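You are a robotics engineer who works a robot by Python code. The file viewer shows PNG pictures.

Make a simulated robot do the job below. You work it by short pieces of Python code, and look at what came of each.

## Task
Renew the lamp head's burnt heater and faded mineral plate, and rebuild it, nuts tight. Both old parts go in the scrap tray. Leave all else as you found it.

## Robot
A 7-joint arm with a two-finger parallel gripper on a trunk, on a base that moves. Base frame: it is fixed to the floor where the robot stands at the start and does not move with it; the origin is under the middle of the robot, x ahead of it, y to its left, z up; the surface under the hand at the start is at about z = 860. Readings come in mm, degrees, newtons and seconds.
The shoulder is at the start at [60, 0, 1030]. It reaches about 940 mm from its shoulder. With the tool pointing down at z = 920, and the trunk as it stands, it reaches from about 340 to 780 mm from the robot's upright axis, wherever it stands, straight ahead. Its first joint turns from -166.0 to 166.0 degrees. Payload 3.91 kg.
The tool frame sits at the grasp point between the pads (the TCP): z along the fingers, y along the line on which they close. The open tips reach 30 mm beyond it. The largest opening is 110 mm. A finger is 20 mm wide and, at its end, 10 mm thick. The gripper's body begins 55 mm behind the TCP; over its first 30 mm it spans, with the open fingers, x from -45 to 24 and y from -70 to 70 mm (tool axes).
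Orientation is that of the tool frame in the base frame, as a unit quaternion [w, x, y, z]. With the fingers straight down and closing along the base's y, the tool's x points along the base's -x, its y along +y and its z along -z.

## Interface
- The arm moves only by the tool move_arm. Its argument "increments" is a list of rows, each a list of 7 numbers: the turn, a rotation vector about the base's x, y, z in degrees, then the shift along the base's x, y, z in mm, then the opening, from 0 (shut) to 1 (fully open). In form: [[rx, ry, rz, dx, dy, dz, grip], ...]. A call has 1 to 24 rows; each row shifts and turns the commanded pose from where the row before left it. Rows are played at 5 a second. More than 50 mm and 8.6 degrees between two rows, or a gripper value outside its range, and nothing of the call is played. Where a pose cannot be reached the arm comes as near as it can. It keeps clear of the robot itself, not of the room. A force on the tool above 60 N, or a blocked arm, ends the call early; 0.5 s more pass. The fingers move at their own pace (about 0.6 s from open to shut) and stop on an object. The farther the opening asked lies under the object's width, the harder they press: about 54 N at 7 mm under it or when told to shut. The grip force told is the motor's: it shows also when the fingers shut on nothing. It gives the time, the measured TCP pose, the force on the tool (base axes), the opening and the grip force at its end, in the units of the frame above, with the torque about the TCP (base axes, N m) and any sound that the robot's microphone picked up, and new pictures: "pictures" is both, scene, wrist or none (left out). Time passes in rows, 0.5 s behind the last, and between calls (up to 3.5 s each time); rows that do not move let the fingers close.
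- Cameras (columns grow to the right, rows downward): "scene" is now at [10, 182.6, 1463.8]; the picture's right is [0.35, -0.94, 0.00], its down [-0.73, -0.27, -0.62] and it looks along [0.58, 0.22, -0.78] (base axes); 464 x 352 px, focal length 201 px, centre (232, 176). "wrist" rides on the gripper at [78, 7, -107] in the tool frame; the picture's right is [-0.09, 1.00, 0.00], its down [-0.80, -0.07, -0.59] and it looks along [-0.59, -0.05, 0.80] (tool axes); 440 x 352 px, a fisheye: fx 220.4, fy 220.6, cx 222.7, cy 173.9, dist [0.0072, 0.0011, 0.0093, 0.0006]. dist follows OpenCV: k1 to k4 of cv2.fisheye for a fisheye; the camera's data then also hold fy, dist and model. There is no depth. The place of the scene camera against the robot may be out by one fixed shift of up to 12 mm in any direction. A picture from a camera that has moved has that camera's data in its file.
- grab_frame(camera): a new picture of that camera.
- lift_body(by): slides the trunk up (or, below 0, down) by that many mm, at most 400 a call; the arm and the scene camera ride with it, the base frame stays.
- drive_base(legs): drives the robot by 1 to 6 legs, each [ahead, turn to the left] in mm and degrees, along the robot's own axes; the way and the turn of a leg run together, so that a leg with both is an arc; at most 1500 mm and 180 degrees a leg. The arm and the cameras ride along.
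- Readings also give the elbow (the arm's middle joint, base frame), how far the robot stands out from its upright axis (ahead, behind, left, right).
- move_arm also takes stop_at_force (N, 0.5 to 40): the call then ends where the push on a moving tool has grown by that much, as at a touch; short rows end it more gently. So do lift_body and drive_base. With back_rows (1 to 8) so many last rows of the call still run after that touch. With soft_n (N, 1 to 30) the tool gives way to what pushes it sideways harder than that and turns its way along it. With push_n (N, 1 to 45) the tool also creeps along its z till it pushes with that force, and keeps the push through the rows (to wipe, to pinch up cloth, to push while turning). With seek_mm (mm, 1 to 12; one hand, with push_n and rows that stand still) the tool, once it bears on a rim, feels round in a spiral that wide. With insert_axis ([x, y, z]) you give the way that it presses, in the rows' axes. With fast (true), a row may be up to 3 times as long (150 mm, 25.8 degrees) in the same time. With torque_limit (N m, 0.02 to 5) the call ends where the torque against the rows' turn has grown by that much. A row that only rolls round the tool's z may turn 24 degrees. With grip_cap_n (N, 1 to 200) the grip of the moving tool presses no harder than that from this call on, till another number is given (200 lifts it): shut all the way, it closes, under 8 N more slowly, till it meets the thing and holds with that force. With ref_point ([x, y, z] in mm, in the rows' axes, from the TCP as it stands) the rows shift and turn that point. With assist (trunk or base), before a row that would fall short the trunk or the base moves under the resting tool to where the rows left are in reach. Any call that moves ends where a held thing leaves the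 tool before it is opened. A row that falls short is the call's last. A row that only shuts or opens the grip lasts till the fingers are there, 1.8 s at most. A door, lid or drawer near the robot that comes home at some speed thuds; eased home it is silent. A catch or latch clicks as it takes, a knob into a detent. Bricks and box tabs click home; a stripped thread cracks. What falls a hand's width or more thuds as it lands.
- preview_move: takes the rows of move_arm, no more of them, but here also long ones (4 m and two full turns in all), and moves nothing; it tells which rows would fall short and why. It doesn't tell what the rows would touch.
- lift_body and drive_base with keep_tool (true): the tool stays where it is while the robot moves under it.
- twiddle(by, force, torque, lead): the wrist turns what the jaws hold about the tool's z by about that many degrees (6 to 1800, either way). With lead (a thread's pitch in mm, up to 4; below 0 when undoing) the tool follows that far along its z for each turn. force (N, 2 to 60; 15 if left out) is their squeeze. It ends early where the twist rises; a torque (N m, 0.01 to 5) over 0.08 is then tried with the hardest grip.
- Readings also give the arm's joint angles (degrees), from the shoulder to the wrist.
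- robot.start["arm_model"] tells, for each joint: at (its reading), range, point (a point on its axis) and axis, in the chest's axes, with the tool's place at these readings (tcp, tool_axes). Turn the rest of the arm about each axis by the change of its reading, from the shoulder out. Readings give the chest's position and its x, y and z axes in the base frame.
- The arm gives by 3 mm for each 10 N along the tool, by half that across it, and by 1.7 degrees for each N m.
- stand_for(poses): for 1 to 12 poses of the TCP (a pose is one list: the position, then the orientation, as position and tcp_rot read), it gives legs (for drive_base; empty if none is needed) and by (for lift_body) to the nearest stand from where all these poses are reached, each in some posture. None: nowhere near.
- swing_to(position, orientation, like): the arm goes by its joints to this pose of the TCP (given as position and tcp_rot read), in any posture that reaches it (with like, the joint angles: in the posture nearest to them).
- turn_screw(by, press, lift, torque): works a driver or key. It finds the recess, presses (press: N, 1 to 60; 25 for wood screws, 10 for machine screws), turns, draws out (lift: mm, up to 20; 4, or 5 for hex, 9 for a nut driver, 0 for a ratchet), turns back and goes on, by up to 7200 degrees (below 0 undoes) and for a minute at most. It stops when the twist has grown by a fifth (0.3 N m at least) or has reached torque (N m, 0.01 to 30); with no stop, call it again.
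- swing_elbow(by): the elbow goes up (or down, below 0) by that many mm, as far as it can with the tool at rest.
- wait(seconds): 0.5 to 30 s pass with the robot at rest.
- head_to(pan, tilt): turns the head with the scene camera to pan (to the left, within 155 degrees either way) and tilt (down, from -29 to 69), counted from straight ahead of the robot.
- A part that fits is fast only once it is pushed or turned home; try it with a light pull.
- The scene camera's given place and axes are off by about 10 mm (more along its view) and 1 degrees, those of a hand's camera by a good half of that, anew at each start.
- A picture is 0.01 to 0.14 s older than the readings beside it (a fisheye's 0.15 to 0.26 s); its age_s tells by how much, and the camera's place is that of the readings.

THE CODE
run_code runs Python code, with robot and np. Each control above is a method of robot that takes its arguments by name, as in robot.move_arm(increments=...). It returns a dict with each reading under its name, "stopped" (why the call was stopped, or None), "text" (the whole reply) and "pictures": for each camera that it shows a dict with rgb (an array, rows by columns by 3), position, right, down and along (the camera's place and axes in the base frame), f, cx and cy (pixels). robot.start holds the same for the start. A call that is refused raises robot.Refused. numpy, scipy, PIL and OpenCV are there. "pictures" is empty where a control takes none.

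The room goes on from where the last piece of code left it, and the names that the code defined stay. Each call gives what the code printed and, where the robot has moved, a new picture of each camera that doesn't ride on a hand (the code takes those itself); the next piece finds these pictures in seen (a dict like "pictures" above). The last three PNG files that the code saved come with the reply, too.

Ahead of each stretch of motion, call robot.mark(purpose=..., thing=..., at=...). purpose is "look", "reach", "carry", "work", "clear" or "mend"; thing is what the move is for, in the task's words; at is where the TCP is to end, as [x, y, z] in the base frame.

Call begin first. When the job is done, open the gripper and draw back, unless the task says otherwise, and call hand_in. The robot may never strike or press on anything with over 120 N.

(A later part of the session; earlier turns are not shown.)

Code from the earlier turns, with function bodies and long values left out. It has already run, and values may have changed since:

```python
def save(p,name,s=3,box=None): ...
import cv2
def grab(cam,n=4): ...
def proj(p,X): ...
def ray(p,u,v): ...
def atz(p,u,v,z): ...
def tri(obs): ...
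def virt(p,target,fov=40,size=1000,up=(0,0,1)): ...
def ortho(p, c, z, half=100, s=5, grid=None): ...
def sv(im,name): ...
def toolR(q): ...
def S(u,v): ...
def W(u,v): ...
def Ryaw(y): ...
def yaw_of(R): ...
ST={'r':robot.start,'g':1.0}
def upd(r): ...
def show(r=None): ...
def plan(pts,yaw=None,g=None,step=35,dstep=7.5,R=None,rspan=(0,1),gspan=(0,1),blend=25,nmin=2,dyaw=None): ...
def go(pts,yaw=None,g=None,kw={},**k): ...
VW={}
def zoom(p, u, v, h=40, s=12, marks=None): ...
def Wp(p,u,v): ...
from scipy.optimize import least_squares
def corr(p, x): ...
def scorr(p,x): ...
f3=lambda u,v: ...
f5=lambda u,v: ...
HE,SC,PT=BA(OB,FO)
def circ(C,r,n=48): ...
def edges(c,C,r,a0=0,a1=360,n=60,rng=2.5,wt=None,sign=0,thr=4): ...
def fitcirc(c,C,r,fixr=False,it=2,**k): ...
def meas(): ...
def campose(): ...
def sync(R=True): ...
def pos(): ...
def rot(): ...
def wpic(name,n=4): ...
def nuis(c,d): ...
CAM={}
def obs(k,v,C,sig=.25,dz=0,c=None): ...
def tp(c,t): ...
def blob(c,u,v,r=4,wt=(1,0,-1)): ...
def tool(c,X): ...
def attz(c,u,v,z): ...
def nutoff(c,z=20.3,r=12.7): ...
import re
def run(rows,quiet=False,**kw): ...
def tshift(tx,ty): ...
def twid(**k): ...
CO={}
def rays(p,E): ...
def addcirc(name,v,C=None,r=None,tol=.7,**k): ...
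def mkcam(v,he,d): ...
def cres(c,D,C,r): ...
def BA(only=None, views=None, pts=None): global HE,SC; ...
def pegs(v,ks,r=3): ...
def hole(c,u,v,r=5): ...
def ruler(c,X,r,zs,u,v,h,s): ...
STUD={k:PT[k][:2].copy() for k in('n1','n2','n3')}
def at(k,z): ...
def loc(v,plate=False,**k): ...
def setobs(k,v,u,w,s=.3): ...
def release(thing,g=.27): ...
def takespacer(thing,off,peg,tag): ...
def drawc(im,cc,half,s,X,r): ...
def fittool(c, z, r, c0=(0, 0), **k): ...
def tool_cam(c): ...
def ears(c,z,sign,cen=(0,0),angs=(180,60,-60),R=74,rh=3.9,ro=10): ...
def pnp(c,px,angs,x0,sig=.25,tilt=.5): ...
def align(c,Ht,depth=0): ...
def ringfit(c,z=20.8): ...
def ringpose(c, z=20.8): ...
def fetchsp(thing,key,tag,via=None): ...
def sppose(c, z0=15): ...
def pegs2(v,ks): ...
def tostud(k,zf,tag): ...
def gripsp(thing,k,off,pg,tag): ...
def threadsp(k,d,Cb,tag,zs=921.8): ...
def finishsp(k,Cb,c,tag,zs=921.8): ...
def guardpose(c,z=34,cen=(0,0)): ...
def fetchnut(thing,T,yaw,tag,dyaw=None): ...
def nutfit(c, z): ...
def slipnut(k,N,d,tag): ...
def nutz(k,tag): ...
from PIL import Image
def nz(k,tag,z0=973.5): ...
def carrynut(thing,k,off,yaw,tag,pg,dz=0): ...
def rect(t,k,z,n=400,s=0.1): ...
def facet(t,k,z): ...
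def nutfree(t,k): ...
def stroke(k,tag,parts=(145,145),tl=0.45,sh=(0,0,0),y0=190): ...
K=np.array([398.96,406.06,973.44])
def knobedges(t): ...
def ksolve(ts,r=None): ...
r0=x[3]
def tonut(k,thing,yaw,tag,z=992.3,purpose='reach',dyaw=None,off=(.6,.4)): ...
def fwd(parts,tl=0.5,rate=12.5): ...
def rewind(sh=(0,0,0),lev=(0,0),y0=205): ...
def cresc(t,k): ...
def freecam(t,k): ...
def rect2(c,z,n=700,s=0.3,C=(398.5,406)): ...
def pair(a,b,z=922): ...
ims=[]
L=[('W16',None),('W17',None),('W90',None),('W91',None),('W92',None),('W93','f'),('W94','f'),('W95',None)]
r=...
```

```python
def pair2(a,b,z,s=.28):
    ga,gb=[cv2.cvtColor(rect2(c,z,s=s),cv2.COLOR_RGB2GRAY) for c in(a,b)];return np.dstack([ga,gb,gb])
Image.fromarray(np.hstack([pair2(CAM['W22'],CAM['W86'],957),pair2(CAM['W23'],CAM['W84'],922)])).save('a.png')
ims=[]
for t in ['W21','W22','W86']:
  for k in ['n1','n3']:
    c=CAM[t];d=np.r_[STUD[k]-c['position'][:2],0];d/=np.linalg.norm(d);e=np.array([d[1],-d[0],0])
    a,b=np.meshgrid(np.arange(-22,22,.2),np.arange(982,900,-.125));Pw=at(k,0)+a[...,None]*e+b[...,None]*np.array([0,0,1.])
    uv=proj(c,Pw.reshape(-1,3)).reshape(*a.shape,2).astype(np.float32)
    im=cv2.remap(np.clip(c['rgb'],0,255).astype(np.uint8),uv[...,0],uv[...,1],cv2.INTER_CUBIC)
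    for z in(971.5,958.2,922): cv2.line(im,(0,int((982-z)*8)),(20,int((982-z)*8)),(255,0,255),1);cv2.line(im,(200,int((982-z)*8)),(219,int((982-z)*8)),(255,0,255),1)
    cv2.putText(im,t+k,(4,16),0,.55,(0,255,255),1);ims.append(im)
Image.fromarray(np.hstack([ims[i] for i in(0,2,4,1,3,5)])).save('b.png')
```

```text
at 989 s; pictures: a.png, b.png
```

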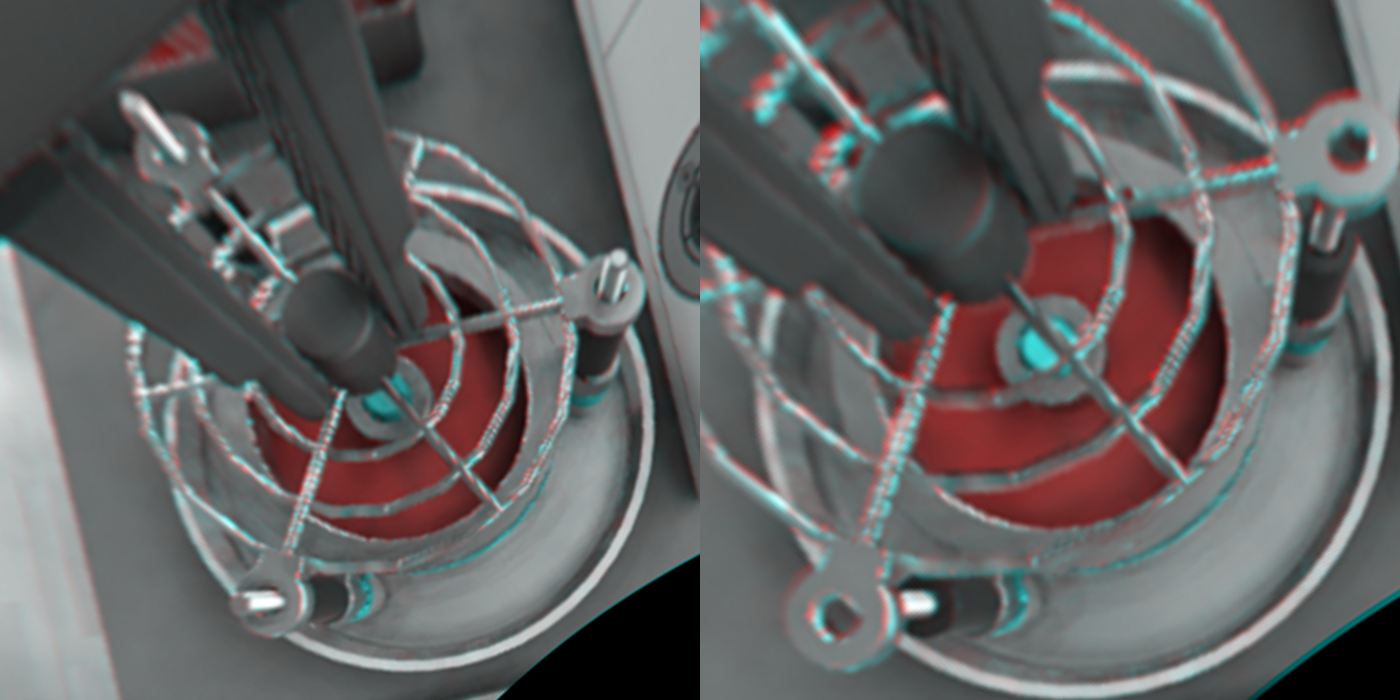

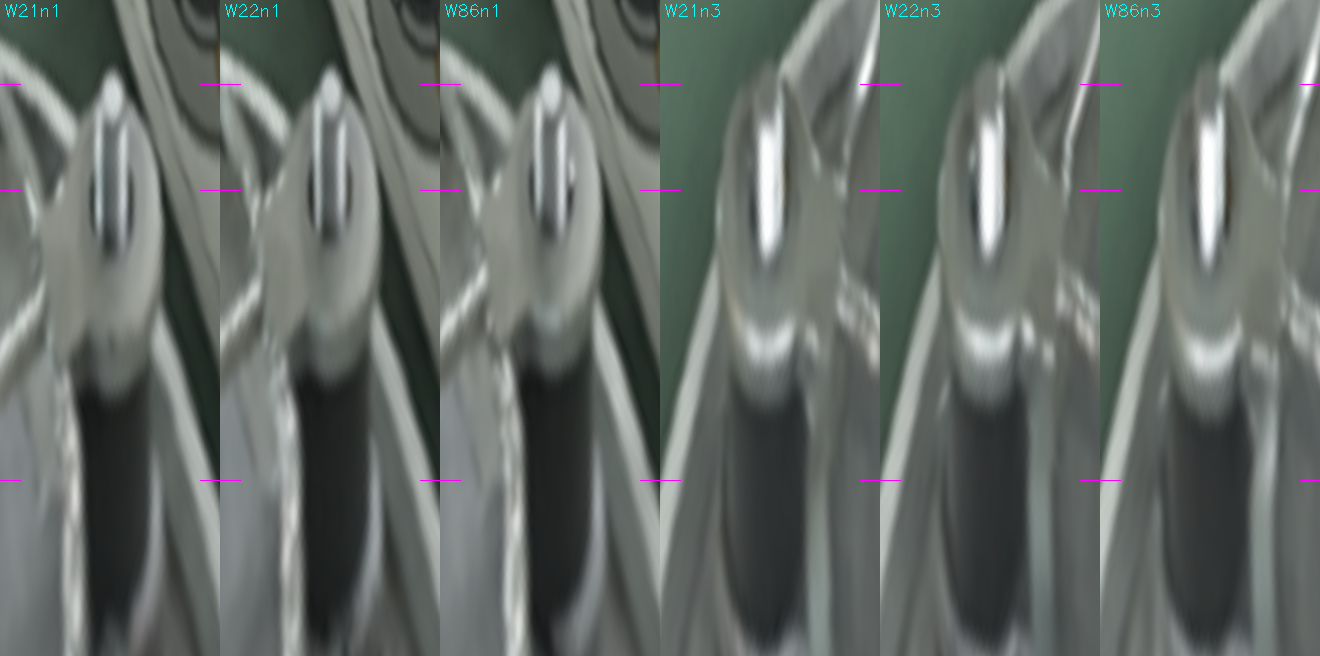

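```python
robot.mark(purpose='mend',thing='last nut',at=[376,336,993])
r=run([[0,0,8,0,0,.02,0.0]]*8+[[0,0,19.7,0,0,19.7/360+.1,0.0]]*12)
assert r['gripper_width']<23 and abs(r['ft_torque'][2])<.2
r=run([[0,0,0,0,0,.8,0.31]]+[[0,0,-22.5,0,0,0,0.31]]*10+[[0,0,0,0,0,0,0.27],[0,0,0,0,0,0,0.0]],grip_cap_n=200)
r=run([[0,0,20,0,0,20/360,0.0]]*11)
release('last nut',0.32)
wpic('W141',6);c=loc('W141');nutfree('W141','n3');print(ST['cp']);sv(zoom(c,220,176,175,3),'b.png')
D=rays(c,knobedges('W141'));s=least_squares(lambda x:cres(c,D,[x[0],x[1],K[2]],r0),K[:2],loss='soft_l1');dv=(K-c['position']);print((s.x-K[:2]).round(2),'per mm up',(dv[:2]/-dv[2]).round(2),len(D))
```

```text
t 993.2 p [376.1, 335.1, 990.9] yaw -157.2 zt [-0.004 -0.001 -1.   ] F [-1.0, -1.3, -3.0] T [0.0, -0.03, -0.04] w 22.0 gf 53.5 j [-38.2, 18.9, 10.3, 107.8, -4.0, 53.7, -152.6] stop None
   cmd [376.9 336.9 989.7]
t 997.8 p [375.5, 336.2, 993.1] yaw -22.5 zt [-0.005 -0.005 -1.   ] F [-1.0, -1.7, 0.4] T [-0.01, 0.04, 0.0] w 22.0 gf 53.9 j [-71.1, 21.0, -30.0, 107.4, 12.5, 55.3, 58.0] stop None
   cmd [376.9 336.9 990.5]
   {'mean force': [-0.61, -1.19, -0.11]}
t 1000.4 p [375.2, 337.0, 992.8] yaw -162.2 zt [-0.007  0.003 -1.   ] F [-0.3, -2.2, -2.3] T [-0.03, 0.0, -0.02] w 21.7 gf 54.1 j [-38.6, 18.6, 9.5, 107.7, -3.4, 54.0, -148.1] stop None
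   cmd [376.9 336.9 991.1]
rim 70 0.21
W141 [376.  335.8 995.3] [0.5 0.5 0.4] read [376.2 336.3 993.1] cmd [376.9 336.9 991.1] [-0.0049  0.0032 -1.    ] yaw -162.24
{}
W141 n3 top 975.76 +-0.88 r 12.94 hand [375.5 336.1 995.4] yaw -162.7 (-162.2) w 34.9
[376.88120538 336.85882288 991.06387481]
[-0.11  0.47] per mm up [-0.48  0.45] 25
at 1002 s; pictures: scene, b.png
```

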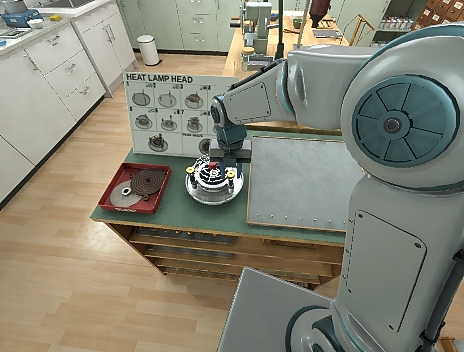

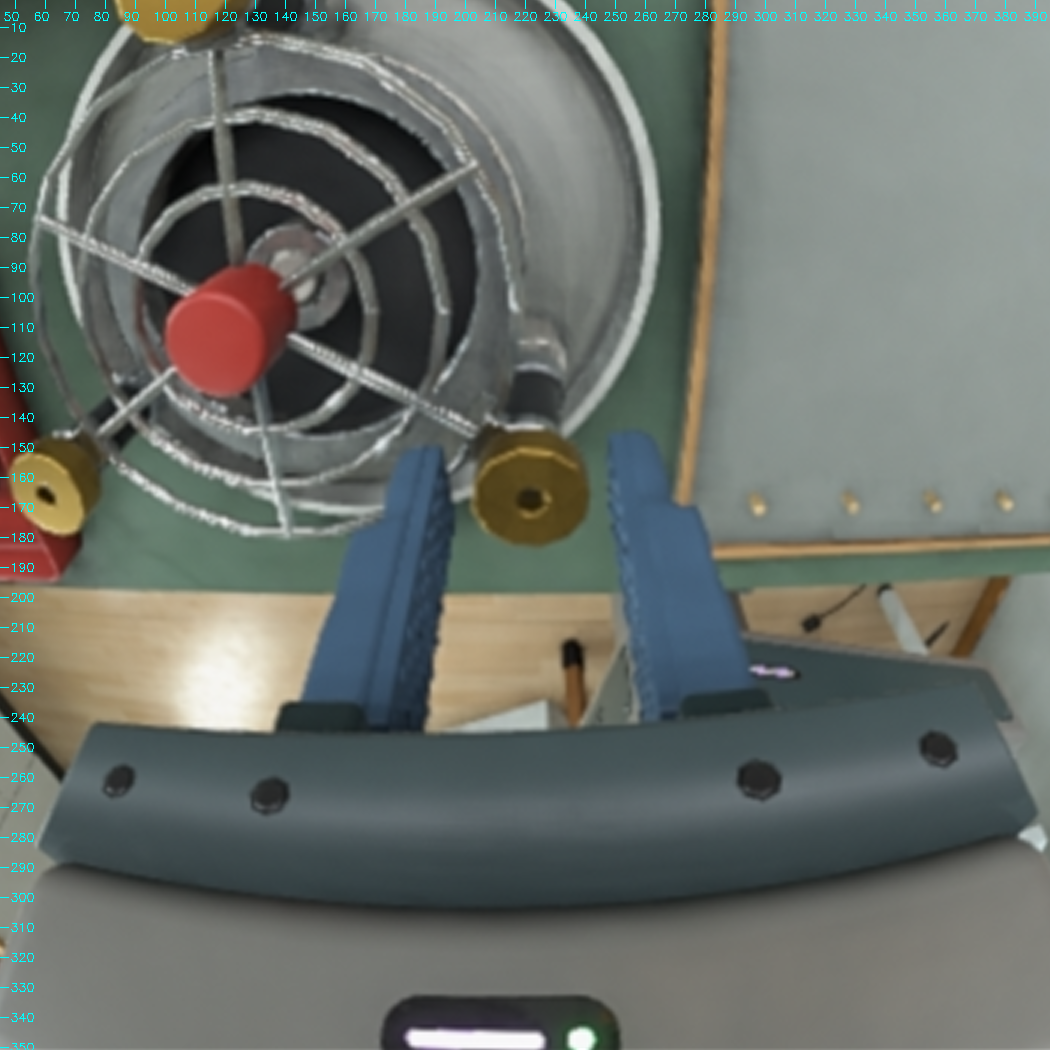

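```python
ST['cp']=np.array([376.5,336.3,993.3]);ST['cR']=c['Rt'].copy()
c=tonut('n2','second nut',-60,'W142',z=990.5,purpose='mend',off=(.3,.2),dyaw=-60-yaw_of(rot())%360)
o=tool(c,at('n2',973.4));print(o)
assert np.hypot(*o[:2])<2 and not ST['r']['stopped']
r=run([[0,0,0,*tshift(o[0]*.5,o[1]*.6),0.26],[0,0,0,0,0,0,0.0]],grip_cap_n=200)
r=run([[0,0,8,0,0,.02,0.0]]*5+[[0,0,20.4,0,0,20.4/360,0.0]]*11)
assert r['gripper_width']<23 and abs(r['ft_torque'][2])<.25
r=run([[0,0,0,0,0,.8,0.31]]+[[0,0,-22.5,0,0,0,0.31]]*14+[[0,0,0,0,0,0,0.27],[0,0,0,0,0,0,0.0]],grip_cap_n=200)
r=run([[0,0,20.6,0,0,20.6/360,0.0]]*15)
release('second nut',0.32)
wpic('W143',6);c=loc('W143');nutfree('W143','n2');print(ST['cp']);sv(zoom(c,220,176,175,3),'b.png')
def knoboff(t):
    c=CAM[t];D=rays(c,knobedges(t));s=least_squares(lambda x:cres(c,D,[x[0],x[1],K[2]],r0),K[:2],loss='soft_l1');dv=(K-c['position']);print(t,(s.x-K[:2]).round(2),'per mm up',(dv[:2]/-dv[2]).round(2),len(D))
for t in ['W102','W121','W136','W143']: knoboff(t)
```

```text
t 1011.5 p [349.4, 459.7, 1005.5] yaw -60.2 zt [-0.002  0.004 -1.   ] F [-0.2, 0.2, 0.3] T [0.0, -0.05, -0.01] w 34.9 gf 0.1 j [-82.1, 32.7, -35.2, 89.3, 20.4, 64.4, 102.4] stop None
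   cmd [ 349.1  461.1 1004.5]
t 1012.6 p [348.5, 459.8, 992.2] yaw -60.2 zt [-0.002  0.004 -1.   ] F [-0.3, -0.2, 0.4] T [0.01, 0.01, -0.02] w 34.9 gf 0.0 j [-81.8, 33.5, -34.7, 90.5, 20.9, 62.5, 102.0] stop None
   cmd [349.1 461.1 990.5]
rim 93 0.16
W142 [348.7 460.6 991.6] [0.4 0.4 0.4] read [347.8 460.2 992. ] cmd [349.1 461.1 990.5] [ 0.0006  0.0053 -1.    ] yaw -60.17
{}
W142 n2 top 973.40 +-0.66 r 12.96 hand [349.  460.8 991.6] yaw -60.3 (-60.2) w 34.9
[ 0.09538549  0.1296388  18.16719493]
t 1013.6 p [348.8, 460.4, 992.3] yaw -60.0 zt [ 0.002  0.003 -1.   ] F [0.2, 0.5, 0.5] T [-0.03, 0.01, 0.08] w 22.6 gf 53.6 j [-81.8, 33.4, -34.7, 90.3, 20.9, 62.6, 101.9] stop None
   cmd [349.2 461.2 990.5]
t 1017.4 p [348.4, 460.2, 992.2] yaw -155.4 zt [ 0.  0. -1.] F [-3.2, -0.4, -0.1] T [-0.01, -0.01, -0.1] w 22.2 gf 54.0 j [-41.3, 31.3, 23.7, 90.2, -13.8, 61.5, -135.9] stop None
   cmd [349.2 461.2 991.2]
t 1021.9 p [348.3, 460.2, 993.5] yaw -110.4 zt [ 0.001  0.008 -1.   ] F [-0.6, 2.3, 0.7] T [0.01, 0.1, -0.02] w 22.2 gf 53.8 j [-88.7, 36.6, -45.9, 90.3, 28.5, 64.9, 146.8] stop None
   cmd [349.2 461.2 992. ]
   {'mean force': [-0.46, 1.03, 0.54]}
t 1025.4 p [349.1, 461.5, 994.5] yaw -161.4 zt [ 0.004 -0.001 -1.   ] F [-1.7, 3.6, -2.2] T [0.03, 0.02, -0.04] w 21.8 gf 54.5 j [-42.1, 30.9, 22.4, 90.0, -13.1, 61.5, -130.8] stop None
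   cmd [349.2 461.2 992.9]
rim 71 0.25
W143 [349.5 459.7 994.7] [0.6 0.4 0.4] read [349.9 460.3 995. ] cmd [349.2 461.2 992.9] [ 0.0026 -0.0009 -1.    ] yaw -161.74
{}
W143 n2 top 975.23 +-0.86 r 13.00 hand [349.4 459.5 994.8] yaw -161.7 (-161.7) w 35.2
[349.1632163  461.16359456 992.88176667]
W102 [ 0.55 -0.65] per mm up [-0.22 -0.68] 25
W121 [-0.23  1.5 ] per mm up [-0.21 -0.71] 25
W136 [-0.01  0.99] per mm up [-0.22 -0.7 ] 25
W143 [0.05 0.71] per mm up [-0.25 -0.6 ] 25
at 1026 s; pictures: scene, a.png, b.png
```

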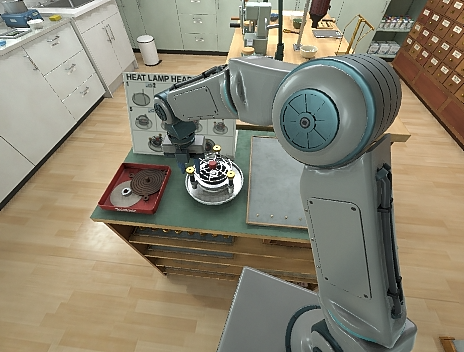

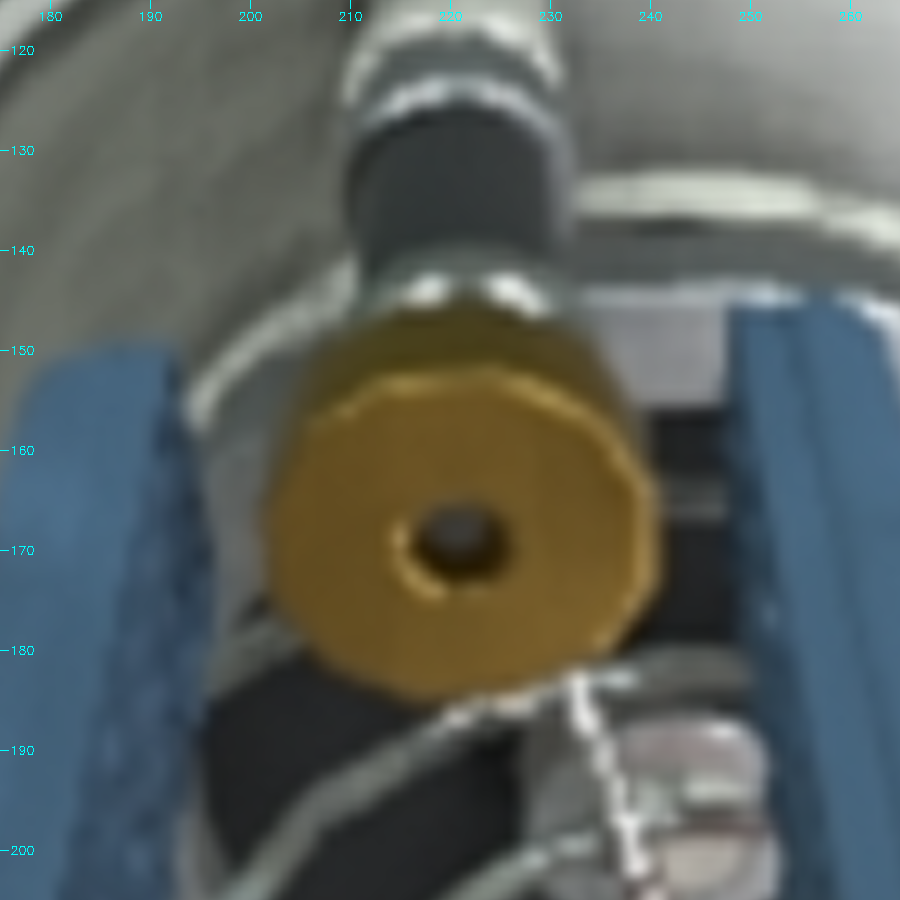

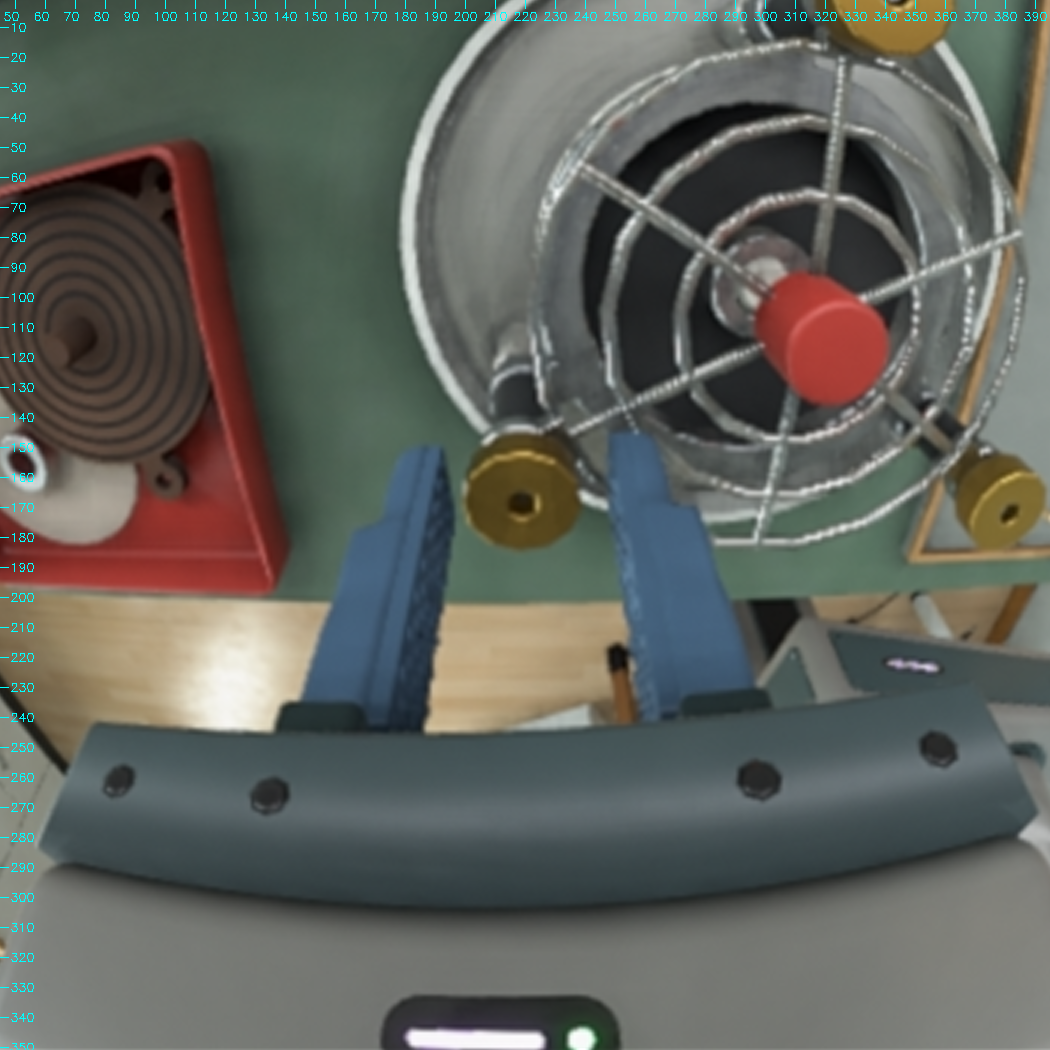

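```python
for i,t in enumerate(['W144','W145']):
    r=upd(robot.wait(seconds=25));wpic(t,8);loc(t);knoboff(t)
a=cv2.cvtColor(np.clip(VW['W143']['rgb'],0,255).astype(np.uint8),cv2.COLOR_RGB2GRAY);b=cv2.cvtColor(np.clip(VW['W145']['rgb'],0,255).astype(np.uint8),cv2.COLOR_RGB2GRAY)
Image.fromarray(np.dstack([a,b,b])[0:220,170:400]).resize((1150,1100),Image.BICUBIC).save('a.png')
```

```text
rim 73 0.24
W144 [349.  460.1 995.1] [0.6 0.4 0.4] read [349.5 460.6 995. ] cmd [349.2 461.2 992.9] [ 0.0031 -0.0012 -1.    ] yaw -161.78
{}
W144 [0.01 0.85] per mm up [-0.24 -0.6 ] 25
rim 70 0.27
W145 [349.1 460.2 995.1] [0.6 0.4 0.4] read [349.5 460.6 995. ] cmd [349.2 461.2 992.9] [ 0.003  -0.0015 -1.    ] yaw -161.77
{}
W145 [0.05 0.9 ] per mm up [-0.24 -0.6 ] 25
at 1076 s; pictures: scene, a.png
```

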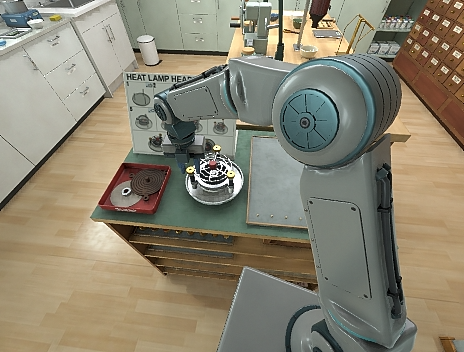

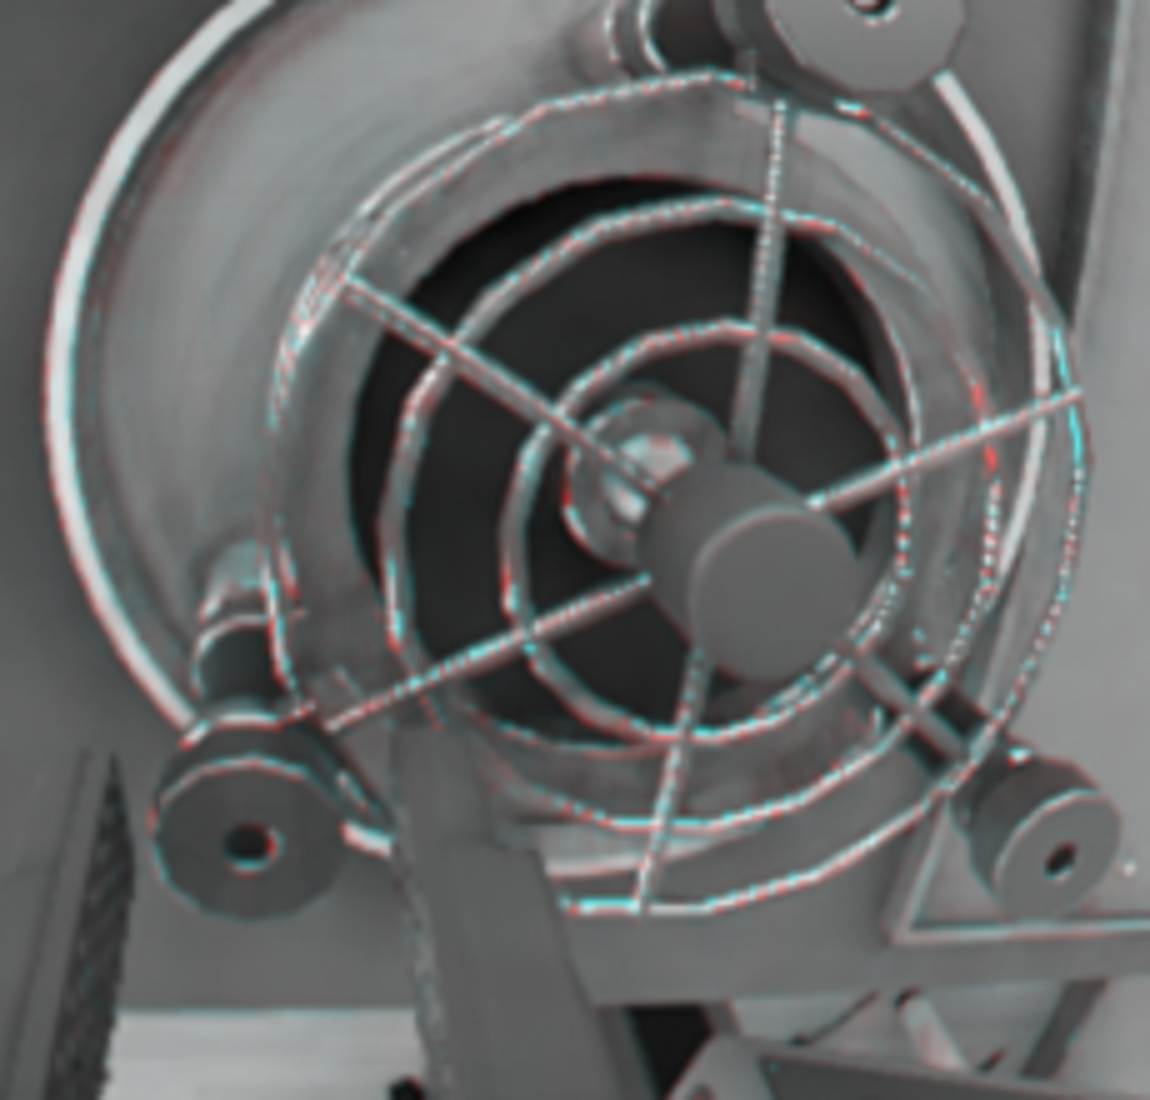

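```python
c=CAM['W145'];ST['cp']=c['P']+[0.2,0.7,-1.6];ST['cR']=c['Rt'].copy()
c=tonut('n1','far nut',-46,'W146',z=988.6,purpose='mend',off=(.3,.3),dyaw=-46-(yaw_of(rot())%360))
o=tool(c,at('n1',972.5));print(o,facet('W146','n1',972.5))
assert np.hypot(*o[:2])<2 and not ST['r']['stopped']
r=run([[0,0,0,*tshift(o[0]*.5,o[1]*.6),0.26],[0,0,0,0,0,0,0.0]],grip_cap_n=200)
for i in range(5):
    r=run([[0,0,1.5,0,0,0.25,0.0]]*2)
```

```text
t 1085.4 p [471.5, 422.1, 1004.0] yaw -45.6 zt [-0.001  0.003 -1.   ] F [-0.4, -0.2, -0.5] T [-0.01, 0.02, -0.02] w 35.2 gf 0.1 j [-64.4, 38.9, -30.6, 77.5, 20.1, 68.9, 77.8] stop None
   cmd [ 471.1  422.7 1002.6]
t 1086.3 p [470.3, 422.4, 991.3] yaw -45.6 zt [-0.002  0.001 -1.   ] F [0.0, -0.1, -0.3] T [-0.03, -0.04, 0.0] w 35.2 gf 0.1 j [-64.4, 39.5, -30.2, 78.8, 20.4, 67.1, 77.6] stop None
   cmd [471.1 422.7 988.6]
rim 63 0.22
W146 [470.5 422.2 992.6] [0.5 0.5 0.4] read [469.7 422.5 991. ] cmd [471.1 422.7 988.6] [ 0.0012  0.0015 -1.    ] yaw -45.71
{}
W146 n1 top 972.57 +-0.83 r 12.76 hand [470.3 422.6 992.7] yaw -45.2 (-45.7) w 35.2
[-0.11187579  0.34889617 20.12473399] (np.float64(12.69), np.float64(0.101), np.float64(10.6), np.int64(177))
t 1087.3 p [470.2, 422.6, 991.1] yaw -45.4 zt [-0.002  0.001 -1.   ] F [-0.6, 0.6, 0.5] T [-0.01, 0.0, 0.07] w 22.4 gf 54.0 j [-64.3, 39.6, -30.2, 78.8, 20.4, 67.1, 77.4] stop None
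   cmd [471.3 422.8 988.6]
t 1088.5 p [470.5, 422.5, 991.2] yaw -42.8 zt [-0.002 -0.006 -1.   ] F [-0.6, 0.1, -2.8] T [-0.23, 0.03, -0.07] w 21.9 gf 54.0 j [-63.9, 39.6, -29.5, 78.5, 19.9, 67.4, 75.2] stop None
   cmd [471.3 422.8 989.1]
t 1089.1 p [470.6, 422.5, 991.4] yaw -40.9 zt [-0.005 -0.002 -1.   ] F [-4.0, -3.6, -0.8] T [0.09, 0.04, -0.4] w 22.0 gf 54.2 j [-63.5, 39.5, -28.9, 78.3, 19.7, 67.5, 73.4] stop None
   cmd [471.3 422.8 989.6]
t 1089.8 p [470.5, 422.8, 991.6] yaw -38.3 zt [-0.006  0.    -1.   ] F [-0.4, -1.6, -2.5] T [0.13, -0.01, -0.6] w 22.4 gf 54.7 j [-63.2, 39.3, -28.4, 78.4, 19.2, 67.3, 71.2] stop None
   cmd [471.3 422.8 990.1]
t 1090.4 p [470.6, 422.7, 991.8] yaw -34.9 zt [-0.006 -0.    -1.   ] F [-0.7, 0.5, -2.7] T [0.02, 0.08, -0.6] w 22.5 gf 53.9 j [-62.7, 39.1, -27.5, 78.5, 18.6, 67.1, 68.0] stop None
   cmd [471.3 422.8 990.6]
t 1091.1 p [471.9, 423.1, 991.8] yaw -31.6 zt [-0.002 -0.001 -1.   ] F [-1.0, -0.5, -3.5] T [-0.01, 0.07, -0.4] w 22.9 gf 54.5 j [-62.3, 39.0, -26.8, 78.4, 18.0, 67.1, 65.1] stop None
   cmd [471.3 422.8 991.1]
at 1091 s; pictures: scene, a.png
```

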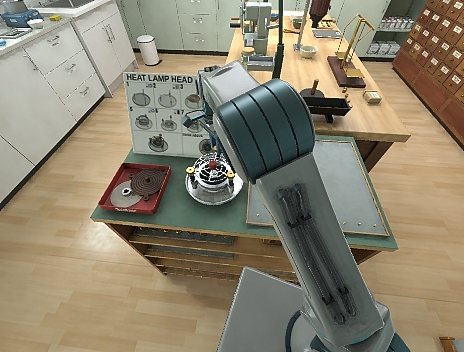

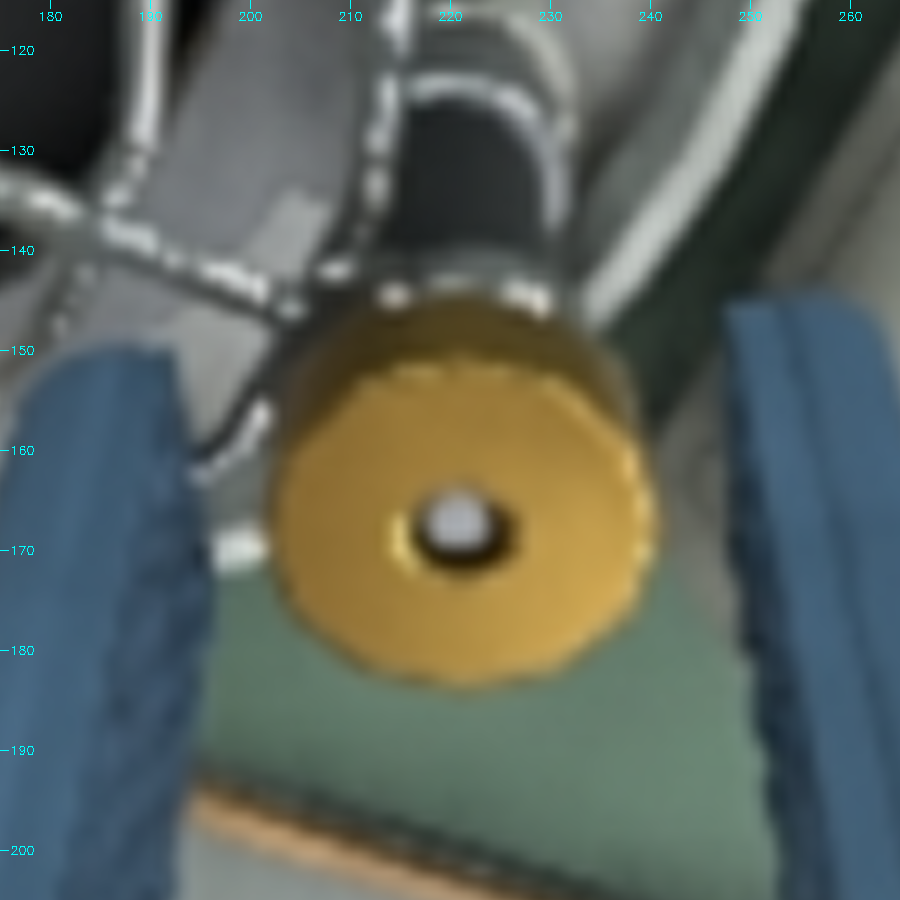

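```python
wpic('W147',6);loc('W147');knoboff('W147')
cyc=[[0,0,-6,0,0,0,0.0]]*3+[[0,0,6,0,0,0,0.0]]*3
r=run([[0,0,-4,0,0,-1.5,0.0]]+cyc*3+[[0,0,0,0,0,0,0.0]])
r=run([[0,0,2,0,0,0,0.0]]*3)
wpic('W148',6);loc('W148');knoboff('W148');print(facet('W147','n1',972.5),facet('W148','n1',972.5))
a=cv2.cvtColor(rect2(freecam('W147','n1'),957),cv2.COLOR_RGB2GRAY);b=cv2.cvtColor(rect2(freecam('W148','n1'),957),cv2.COLOR_RGB2GRAY)
Image.fromarray(np.dstack([a,b,b])).resize((1000,1000),Image.BICUBIC).save('a.png')
```

```text
rim 73 0.22
W147 [470.7 423.2 990.8] [0.7 0.5 0.5] read [470.2 422.7 992. ] cmd [471.3 422.8 991.1] [-0.0011 -0.0001 -1.    ] yaw -31.61
{}
W147 [0.65 0.54] per mm up [-0.06 -0.58] 25
t 1095.3 p [472.0, 423.0, 992.1] yaw -35.9 zt [ 0.  0. -1.] F [-0.4, 0.2, 1.1] T [-0.03, 0.06, -0.53] w 22.4 gf 53.9 j [-62.8, 39.1, -27.6, 78.5, 18.6, 66.9, 69.1] stop None
   cmd [471.3 422.8 989.6]
t 1096.3 p [472.3, 423.0, 992.1] yaw -29.5 zt [-0.003 -0.003 -1.   ] F [0.0, 0.7, -1.5] T [-0.14, 0.09, -0.45] w 23.0 gf 53.6 j [-61.8, 38.9, -26.1, 78.2, 17.5, 67.1, 63.5] stop None
   cmd [471.3 422.8 989.6]
rim 74 0.17
W148 [470.8 423.2 991.3] [0.5 0.5 0.4] read [470.4 422.8 991.7] cmd [471.3 422.8 989.6] [-0.0033 -0.0014 -1.    ] yaw -29.73
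{}
W148 [0.37 0.61] per mm up [-0.05 -0.55] 25
(np.float64(12.5), np.float64(0.077), np.float64(9.3), np.int64(158)) (np.float64(12.49), np.float64(0.074), np.float64(10.7), np.int64(173))
at 1096 s; pictures: scene, a.png
```

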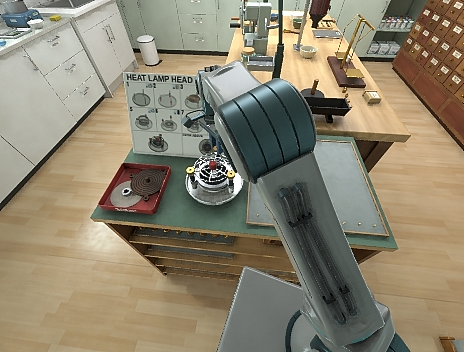

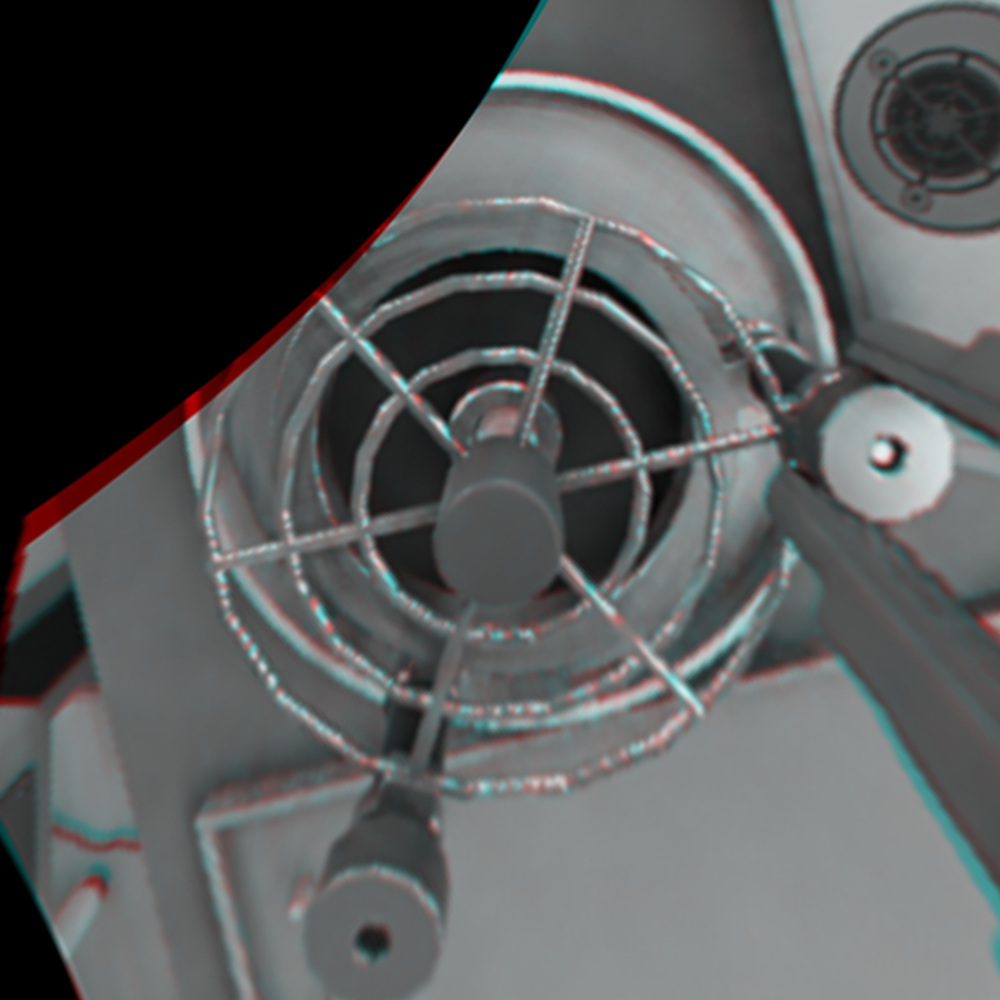

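```python
r=run([[0,0,0,0,0,0,0.27]]+[[0,0,7.5,0,0,-.9,0.27]]*4,stop_at_force=3)
wpic('W149',6);c=loc('W149');print(tool(c,at('n1',972.5)))
r=run([[0,0,0,0,0,0,0.0]],grip_cap_n=200)
r=run([[0,0,2,0,0,0,0.0]]*3)
for i in range(4):
    r=run([[0,0,1.5,0,0,0,0.0]]*2)
```

```text
t 1096.9 p [472.0, 423.4, 992.1] yaw -29.4 zt [-0.004 -0.001 -1.   ] F [-0.2, -1.0, -0.2] T [-0.04, 0.01, 0.0] w 29.9 gf 0.1 j [-61.8, 38.9, -26.0, 78.2, 17.5, 67.0, 63.4] stop stopped in row 1: the force on the tool changed by as much as was asked; the commanded pose now lies on the row's line, as far along as the tool got
   cmd [471.3 422.8 989.6]
rim 74 0.21
W149 [471.2 422.8 991.2] [0.5 0.5 0.4] read [471.  423.2 991.9] cmd [471.3 422.8 989.6] [-0.0049 -0.0006 -1.    ] yaw -29.48
{}
[ 0.02406988 -0.52529444 18.70786607]
t 1097.7 p [472.2, 422.9, 991.9] yaw -29.7 zt [-0.006 -0.    -1.   ] F [-1.8, 0.8, 1.1] T [-0.04, 0.08, -0.14] w 23.1 gf 54.0 j [-61.7, 38.9, -26.0, 78.4, 17.7, 66.9, 63.4] stop None
   cmd [471.3 422.8 989.6]
   {'mean force': [-0.39, 0.21, 0.4]}
t 1098.6 p [472.4, 423.0, 991.8] yaw -24.5 zt [-0.005 -0.003 -1.   ] F [-0.4, 1.3, 0.8] T [-0.03, -0.03, -0.37] w 23.5 gf 54.0 j [-61.1, 38.8, -24.8, 78.2, 16.6, 66.9, 58.9] stop None
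   cmd [471.3 422.8 989.6]
t 1099.4 p [472.3, 423.1, 991.8] yaw -21.1 zt [-0.005 -0.003 -1.   ] F [-0.3, -1.3, -0.3] T [0.0, 0.03, -0.33] w 23.6 gf 54.3 j [-60.6, 38.6, -24.0, 78.2, 16.1, 66.9, 56.1] stop None
   cmd [471.3 422.8 989.6]
t 1100.2 p [472.1, 423.2, 991.9] yaw -17.8 zt [-0.005 -0.003 -1.   ] F [-0.2, -1.8, 0.2] T [0.15, -0.01, -0.13] w 23.6 gf 54.0 j [-60.1, 38.6, -23.2, 78.1, 15.5, 66.9, 53.1] stop None
   cmd [471.3 422.8 989.6]
t 1100.8 p [472.2, 423.2, 992.0] yaw -14.8 zt [-0.007 -0.005 -1.   ] F [-1.0, -1.8, -0.5] T [0.12, -0.06, -0.18] w 23.6 gf 54.1 j [-59.7, 38.5, -22.5, 78.0, 15.0, 66.9, 50.5] stop None
   cmd [471.3 422.8 989.6]
t 1101.6 p [472.2, 423.2, 992.0] yaw -11.7 zt [-0.006 -0.003 -1.   ] F [-0.9, -2.5, 0.0] T [0.19, -0.04, -0.11] w 23.6 gf 54.2 j [-59.2, 38.3, -21.7, 78.1, 14.5, 66.7, 47.6] stop None
   cmd [471.3 422.8 989.6]
at 1102 s; pictures: scene
```

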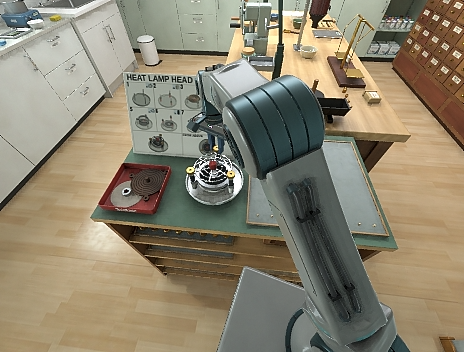

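```python
r=run([[0.1,-0.2,0,0,0,0,0.27],[0,0,5,0,0,-.5,0.27]],quiet=True)
r=run([[0,0,2.3,0,0,-1.1,0.27]]*3,stop_at_force=3)
wpic('W150',6);c=loc('W150');o=tool(c,at('n1',972.5));print(o)
assert abs(yaw_of(rot())-0)<5
r=run([[0,0,0,*tshift(o[0]*.4,o[1]*.5),0.0]],grip_cap_n=200)
r=run([[0,0,2,0,0,0,0.0]]*3)
for i in range(4):
    r=run([[0,0,1.5,0,0,0,0.0]]*2)
```

```text
t 1103.5 p [470.7, 422.8, 988.8] yaw 0.3 zt [ 0.002 -0.004 -1.   ] F [0.1, 0.4, 0.1] T [-0.02, -0.03, 0.01] w 29.5 gf 0.1 j [-57.6, 38.0, -18.9, 78.6, 12.5, 65.5, 36.9] stop None
   cmd [471.3 422.8 985.8]
rim 56 0.54
W150 [470.6 422.7 989.4] [0.5 0.5 0.4] read [470.4 422.3 988.9] cmd [471.3 422.8 985.8] [-0.0003 -0.0017 -1.    ] yaw 0.30
{}
[-0.22050844 -0.26217828 16.88395333]
t 1104.1 p [470.6, 422.5, 988.9] yaw 0.8 zt [ 0.002 -0.002 -1.   ] F [0.0, -0.7, 1.3] T [0.1, -0.03, 0.26] w 22.7 gf 54.2 j [-57.6, 37.9, -18.8, 78.7, 12.4, 65.4, 36.5] stop None
   cmd [471.4 422.7 985.8]
t 1105.4 p [470.5, 422.5, 988.8] yaw 6.1 zt [-0.     0.002 -1.   ] F [-0.6, -1.3, 1.1] T [-0.01, 0.05, -0.2] w 22.0 gf 54.1 j [-56.7, 37.7, -17.4, 78.8, 11.7, 65.2, 31.7] stop None
   cmd [471.4 422.7 985.8]
t 1106.1 p [470.4, 422.5, 988.6] yaw 8.4 zt [ 0.002  0.    -1.   ] F [-0.3, -2.4, 1.3] T [0.16, 0.07, -0.51] w 22.1 gf 54.0 j [-56.3, 37.7, -16.9, 78.8, 11.3, 65.2, 29.7] stop None
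   cmd [471.4 422.7 985.8]
t 1106.7 p [470.3, 422.5, 988.4] yaw 11.1 zt [-0.004 -0.    -1.   ] F [0.0, -0.5, 0.0] T [0.25, 0.12, -0.61] w 22.4 gf 53.8 j [-55.9, 37.7, -16.2, 78.7, 10.9, 65.3, 27.3] stop None
   cmd [471.4 422.7 985.8]
t 1107.5 p [470.4, 422.5, 988.3] yaw 14.4 zt [-0.006 -0.001 -1.   ] F [-1.2, -0.5, -0.8] T [0.04, -0.03, -0.6] w 22.9 gf 54.3 j [-55.3, 37.6, -15.3, 78.6, 10.5, 65.3, 24.2] stop None
   cmd [471.4 422.7 985.8]
t 1108.1 p [470.2, 422.5, 988.3] yaw 17.4 zt [ 0.002  0.002 -1.   ] F [-0.5, -1.2, -0.1] T [0.1, -0.05, -0.48] w 23.3 gf 53.1 j [-55.1, 37.4, -14.7, 78.9, 9.8, 64.8, 21.6] stop None
   cmd [471.4 422.7 985.8]
at 1108 s; pictures: scene
```

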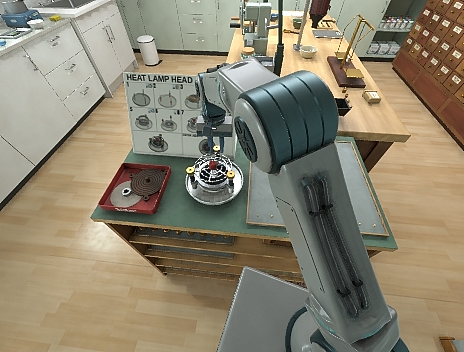

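```python
def tug(n=6,amp=9,gain=.5):
    rows=[]
    for i in range(n): rows+=[[0,0,-(amp-gain),0,0,0,0.0],[0,0,0,0,0,0,0.0],[0,0,amp,0,0,0,0.0],[0,0,0,0,0,0,0.0]]
    return run(rows)
r=run([[0,0,-4.5,0,0,0,0.0]],quiet=True)
r=tug()
wpic('W151',6);loc('W151');print(facet('W151','n1',972.5),facet('W150','n1',972.5))
```

```text
t 1113.7 p [471.1, 422.4, 986.5] yaw 15.5 zt [ 0.003  0.005 -1.   ] F [0.5, 3.6, -0.7] T [0.09, 0.02, -0.66] w 22.6 gf 54.1 j [-55.0, 37.2, -14.8, 79.1, 10.0, 64.7, 23.4] stop None
   cmd [471.4 422.7 985.8]
rim 84 0.13
W151 [470.4 425.1 986.4] [0.6 0.8 0.4] read [471.4 422.2 986.5] cmd [471.4 422.7 985.8] [-0.0006  0.0064 -1.    ] yaw 15.30
{}
(np.float64(12.61), np.float64(0.157), np.float64(17.6), np.int64(159)) (np.float64(12.82), np.float64(0.102), np.float64(12.6), np.int64(172))
at 1114 s; pictures: scene
```

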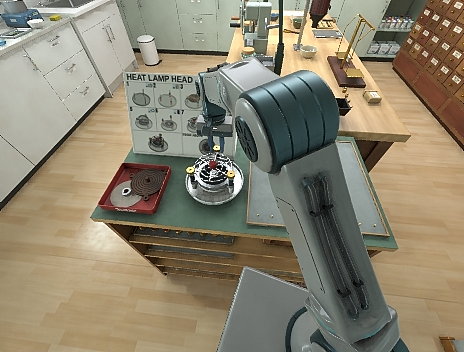

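```python
r=run([[0,0,0,0,0,1.6,0.0]],quiet=True)
r=tug(gain=.6)
wpic('W152',6);loc('W152');print(facet('W152','n1',972.5))
if r['ft_torque'][2]<-.5:
    r=tug(gain=.6 if r['gripper_width']<22.75 else .3)
    wpic('W153',6);loc('W153');print(facet('W153','n1',972.5))
```

```text
t 1119.6 p [472.7, 422.8, 988.1] yaw 19.7 zt [ 0.002  0.    -1.   ] F [1.8, 2.9, -0.7] T [-0.11, -0.06, -0.44] w 22.7 gf 54.6 j [-54.6, 37.2, -14.0, 78.8, 9.3, 65.0, 19.8] stop None
   cmd [471.4 422.7 987.4]
rim 83 0.13
W152 [471.4 422.4 987.4] [0.5 0.6 0.4] read [472.3 421.9 987.9] cmd [471.4 422.7 987.4] [-0.      0.0028 -1.    ] yaw 19.60
{}
(np.float64(12.59), np.float64(0.157), np.float64(19.3), np.int64(163))
at 1120 s; pictures: scene
```

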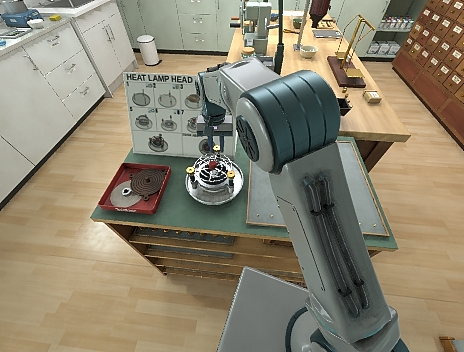

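```python
r=tug(amp=10,gain=1.2)
wpic('W153',6);loc('W153');print(facet('W153','n1',972.5))
```

```text
t 1124.6 p [471.5, 422.7, 988.7] yaw 26.8 zt [-0.004  0.001 -1.   ] F [-0.6, 2.6, -0.5] T [0.05, 0.01, -0.52] w 23.2 gf 53.4 j [-53.4, 37.2, -12.3, 78.5, 8.4, 65.3, 13.3] stop None
   cmd [471.4 422.7 987.4]
rim 81 0.14
W153 [470.3 426.4 988.4] [0.6 0.8 0.4] read [471.7 422.1 989.4] cmd [471.4 422.7 987.4] [-0.0059  0.0038 -1.    ] yaw 26.72
{}
(np.float64(12.64), np.float64(0.178), np.float64(24.5), np.int64(168))
at 1125 s; pictures: scene
```

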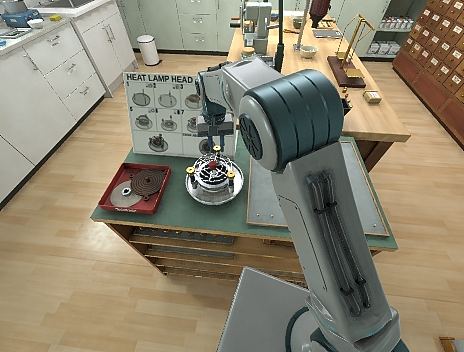

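```python
def creep(rate):
    w=ST['r']['gripper_width']
    past=np.interp(w,[22.0,22.4,22.9,23.3,23.7],[3,7,10,13,20])   # degrees that the pads stand past the flats
    rows=[[0,0,-(past-6.5)-5,0,0,0,0.0],[0,0,5,0,0,0,0.0]] if past>8.5 else [[0,0,max(6.5-past,0)/2,0,0,0,0.0]]*2
    return run(rows+[[0,0,rate*.2,0,0,0,0.0]]*22)
for i in range(4):
    r=creep(1.3)
    if r['stopped'] or (r['gripper_width']<22.35 and r['ft_torque'][2]>-.45): break
wpic('W154',6);loc('W154');print(facet('W154','n1',972.5))
```

```text
t 1129.7 p [471.3, 422.7, 988.9] yaw 26.7 zt [ 0.  0. -1.] F [-1.1, 2.8, -0.8] T [0.03, -0.02, -0.54] w 23.2 gf 54.1 j [-53.3, 37.1, -12.0, 78.6, 8.0, 65.1, 13.6] stop None
   cmd [471.4 422.7 987.4]
t 1134.6 p [471.3, 422.7, 989.0] yaw 26.3 zt [ 0.  0. -1.] F [-1.3, 2.8, -0.8] T [0.1, 0.02, -0.62] w 22.8 gf 54.2 j [-54.4, 37.2, -13.8, 78.7, 9.2, 65.1, 13.0] stop None
   cmd [471.4 422.7 987.4]
t 1139.6 p [471.4, 422.9, 989.0] yaw 29.3 zt [ 0.003  0.003 -1.   ] F [0.7, 3.6, 0.5] T [0.04, -0.02, -0.62] w 22.8 gf 53.8 j [-53.8, 37.0, -12.8, 78.8, 8.6, 64.9, 10.7] stop None
   cmd [471.4 422.7 987.4]
t 1144.5 p [471.2, 422.8, 989.0] yaw 32.0 zt [ 0.  0. -1.] F [-1.7, 2.3, 0.2] T [0.18, 0.09, -0.63] w 22.8 gf 53.9 j [-53.2, 37.1, -11.9, 78.6, 8.0, 65.1, 8.3] stop None
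   cmd [471.4 422.7 987.4]
rim 57 0.44
W154 [471.  423.2 988.8] [0.5 0.6 0.4] read [471.3 422.3 989.1] cmd [471.4 422.7 987.4] [-0.001  0.003 -1.   ] yaw 31.87
{}
(np.float64(12.6), np.float64(0.129), np.float64(2.0), np.int64(153))
at 1145 s; pictures: scene
```

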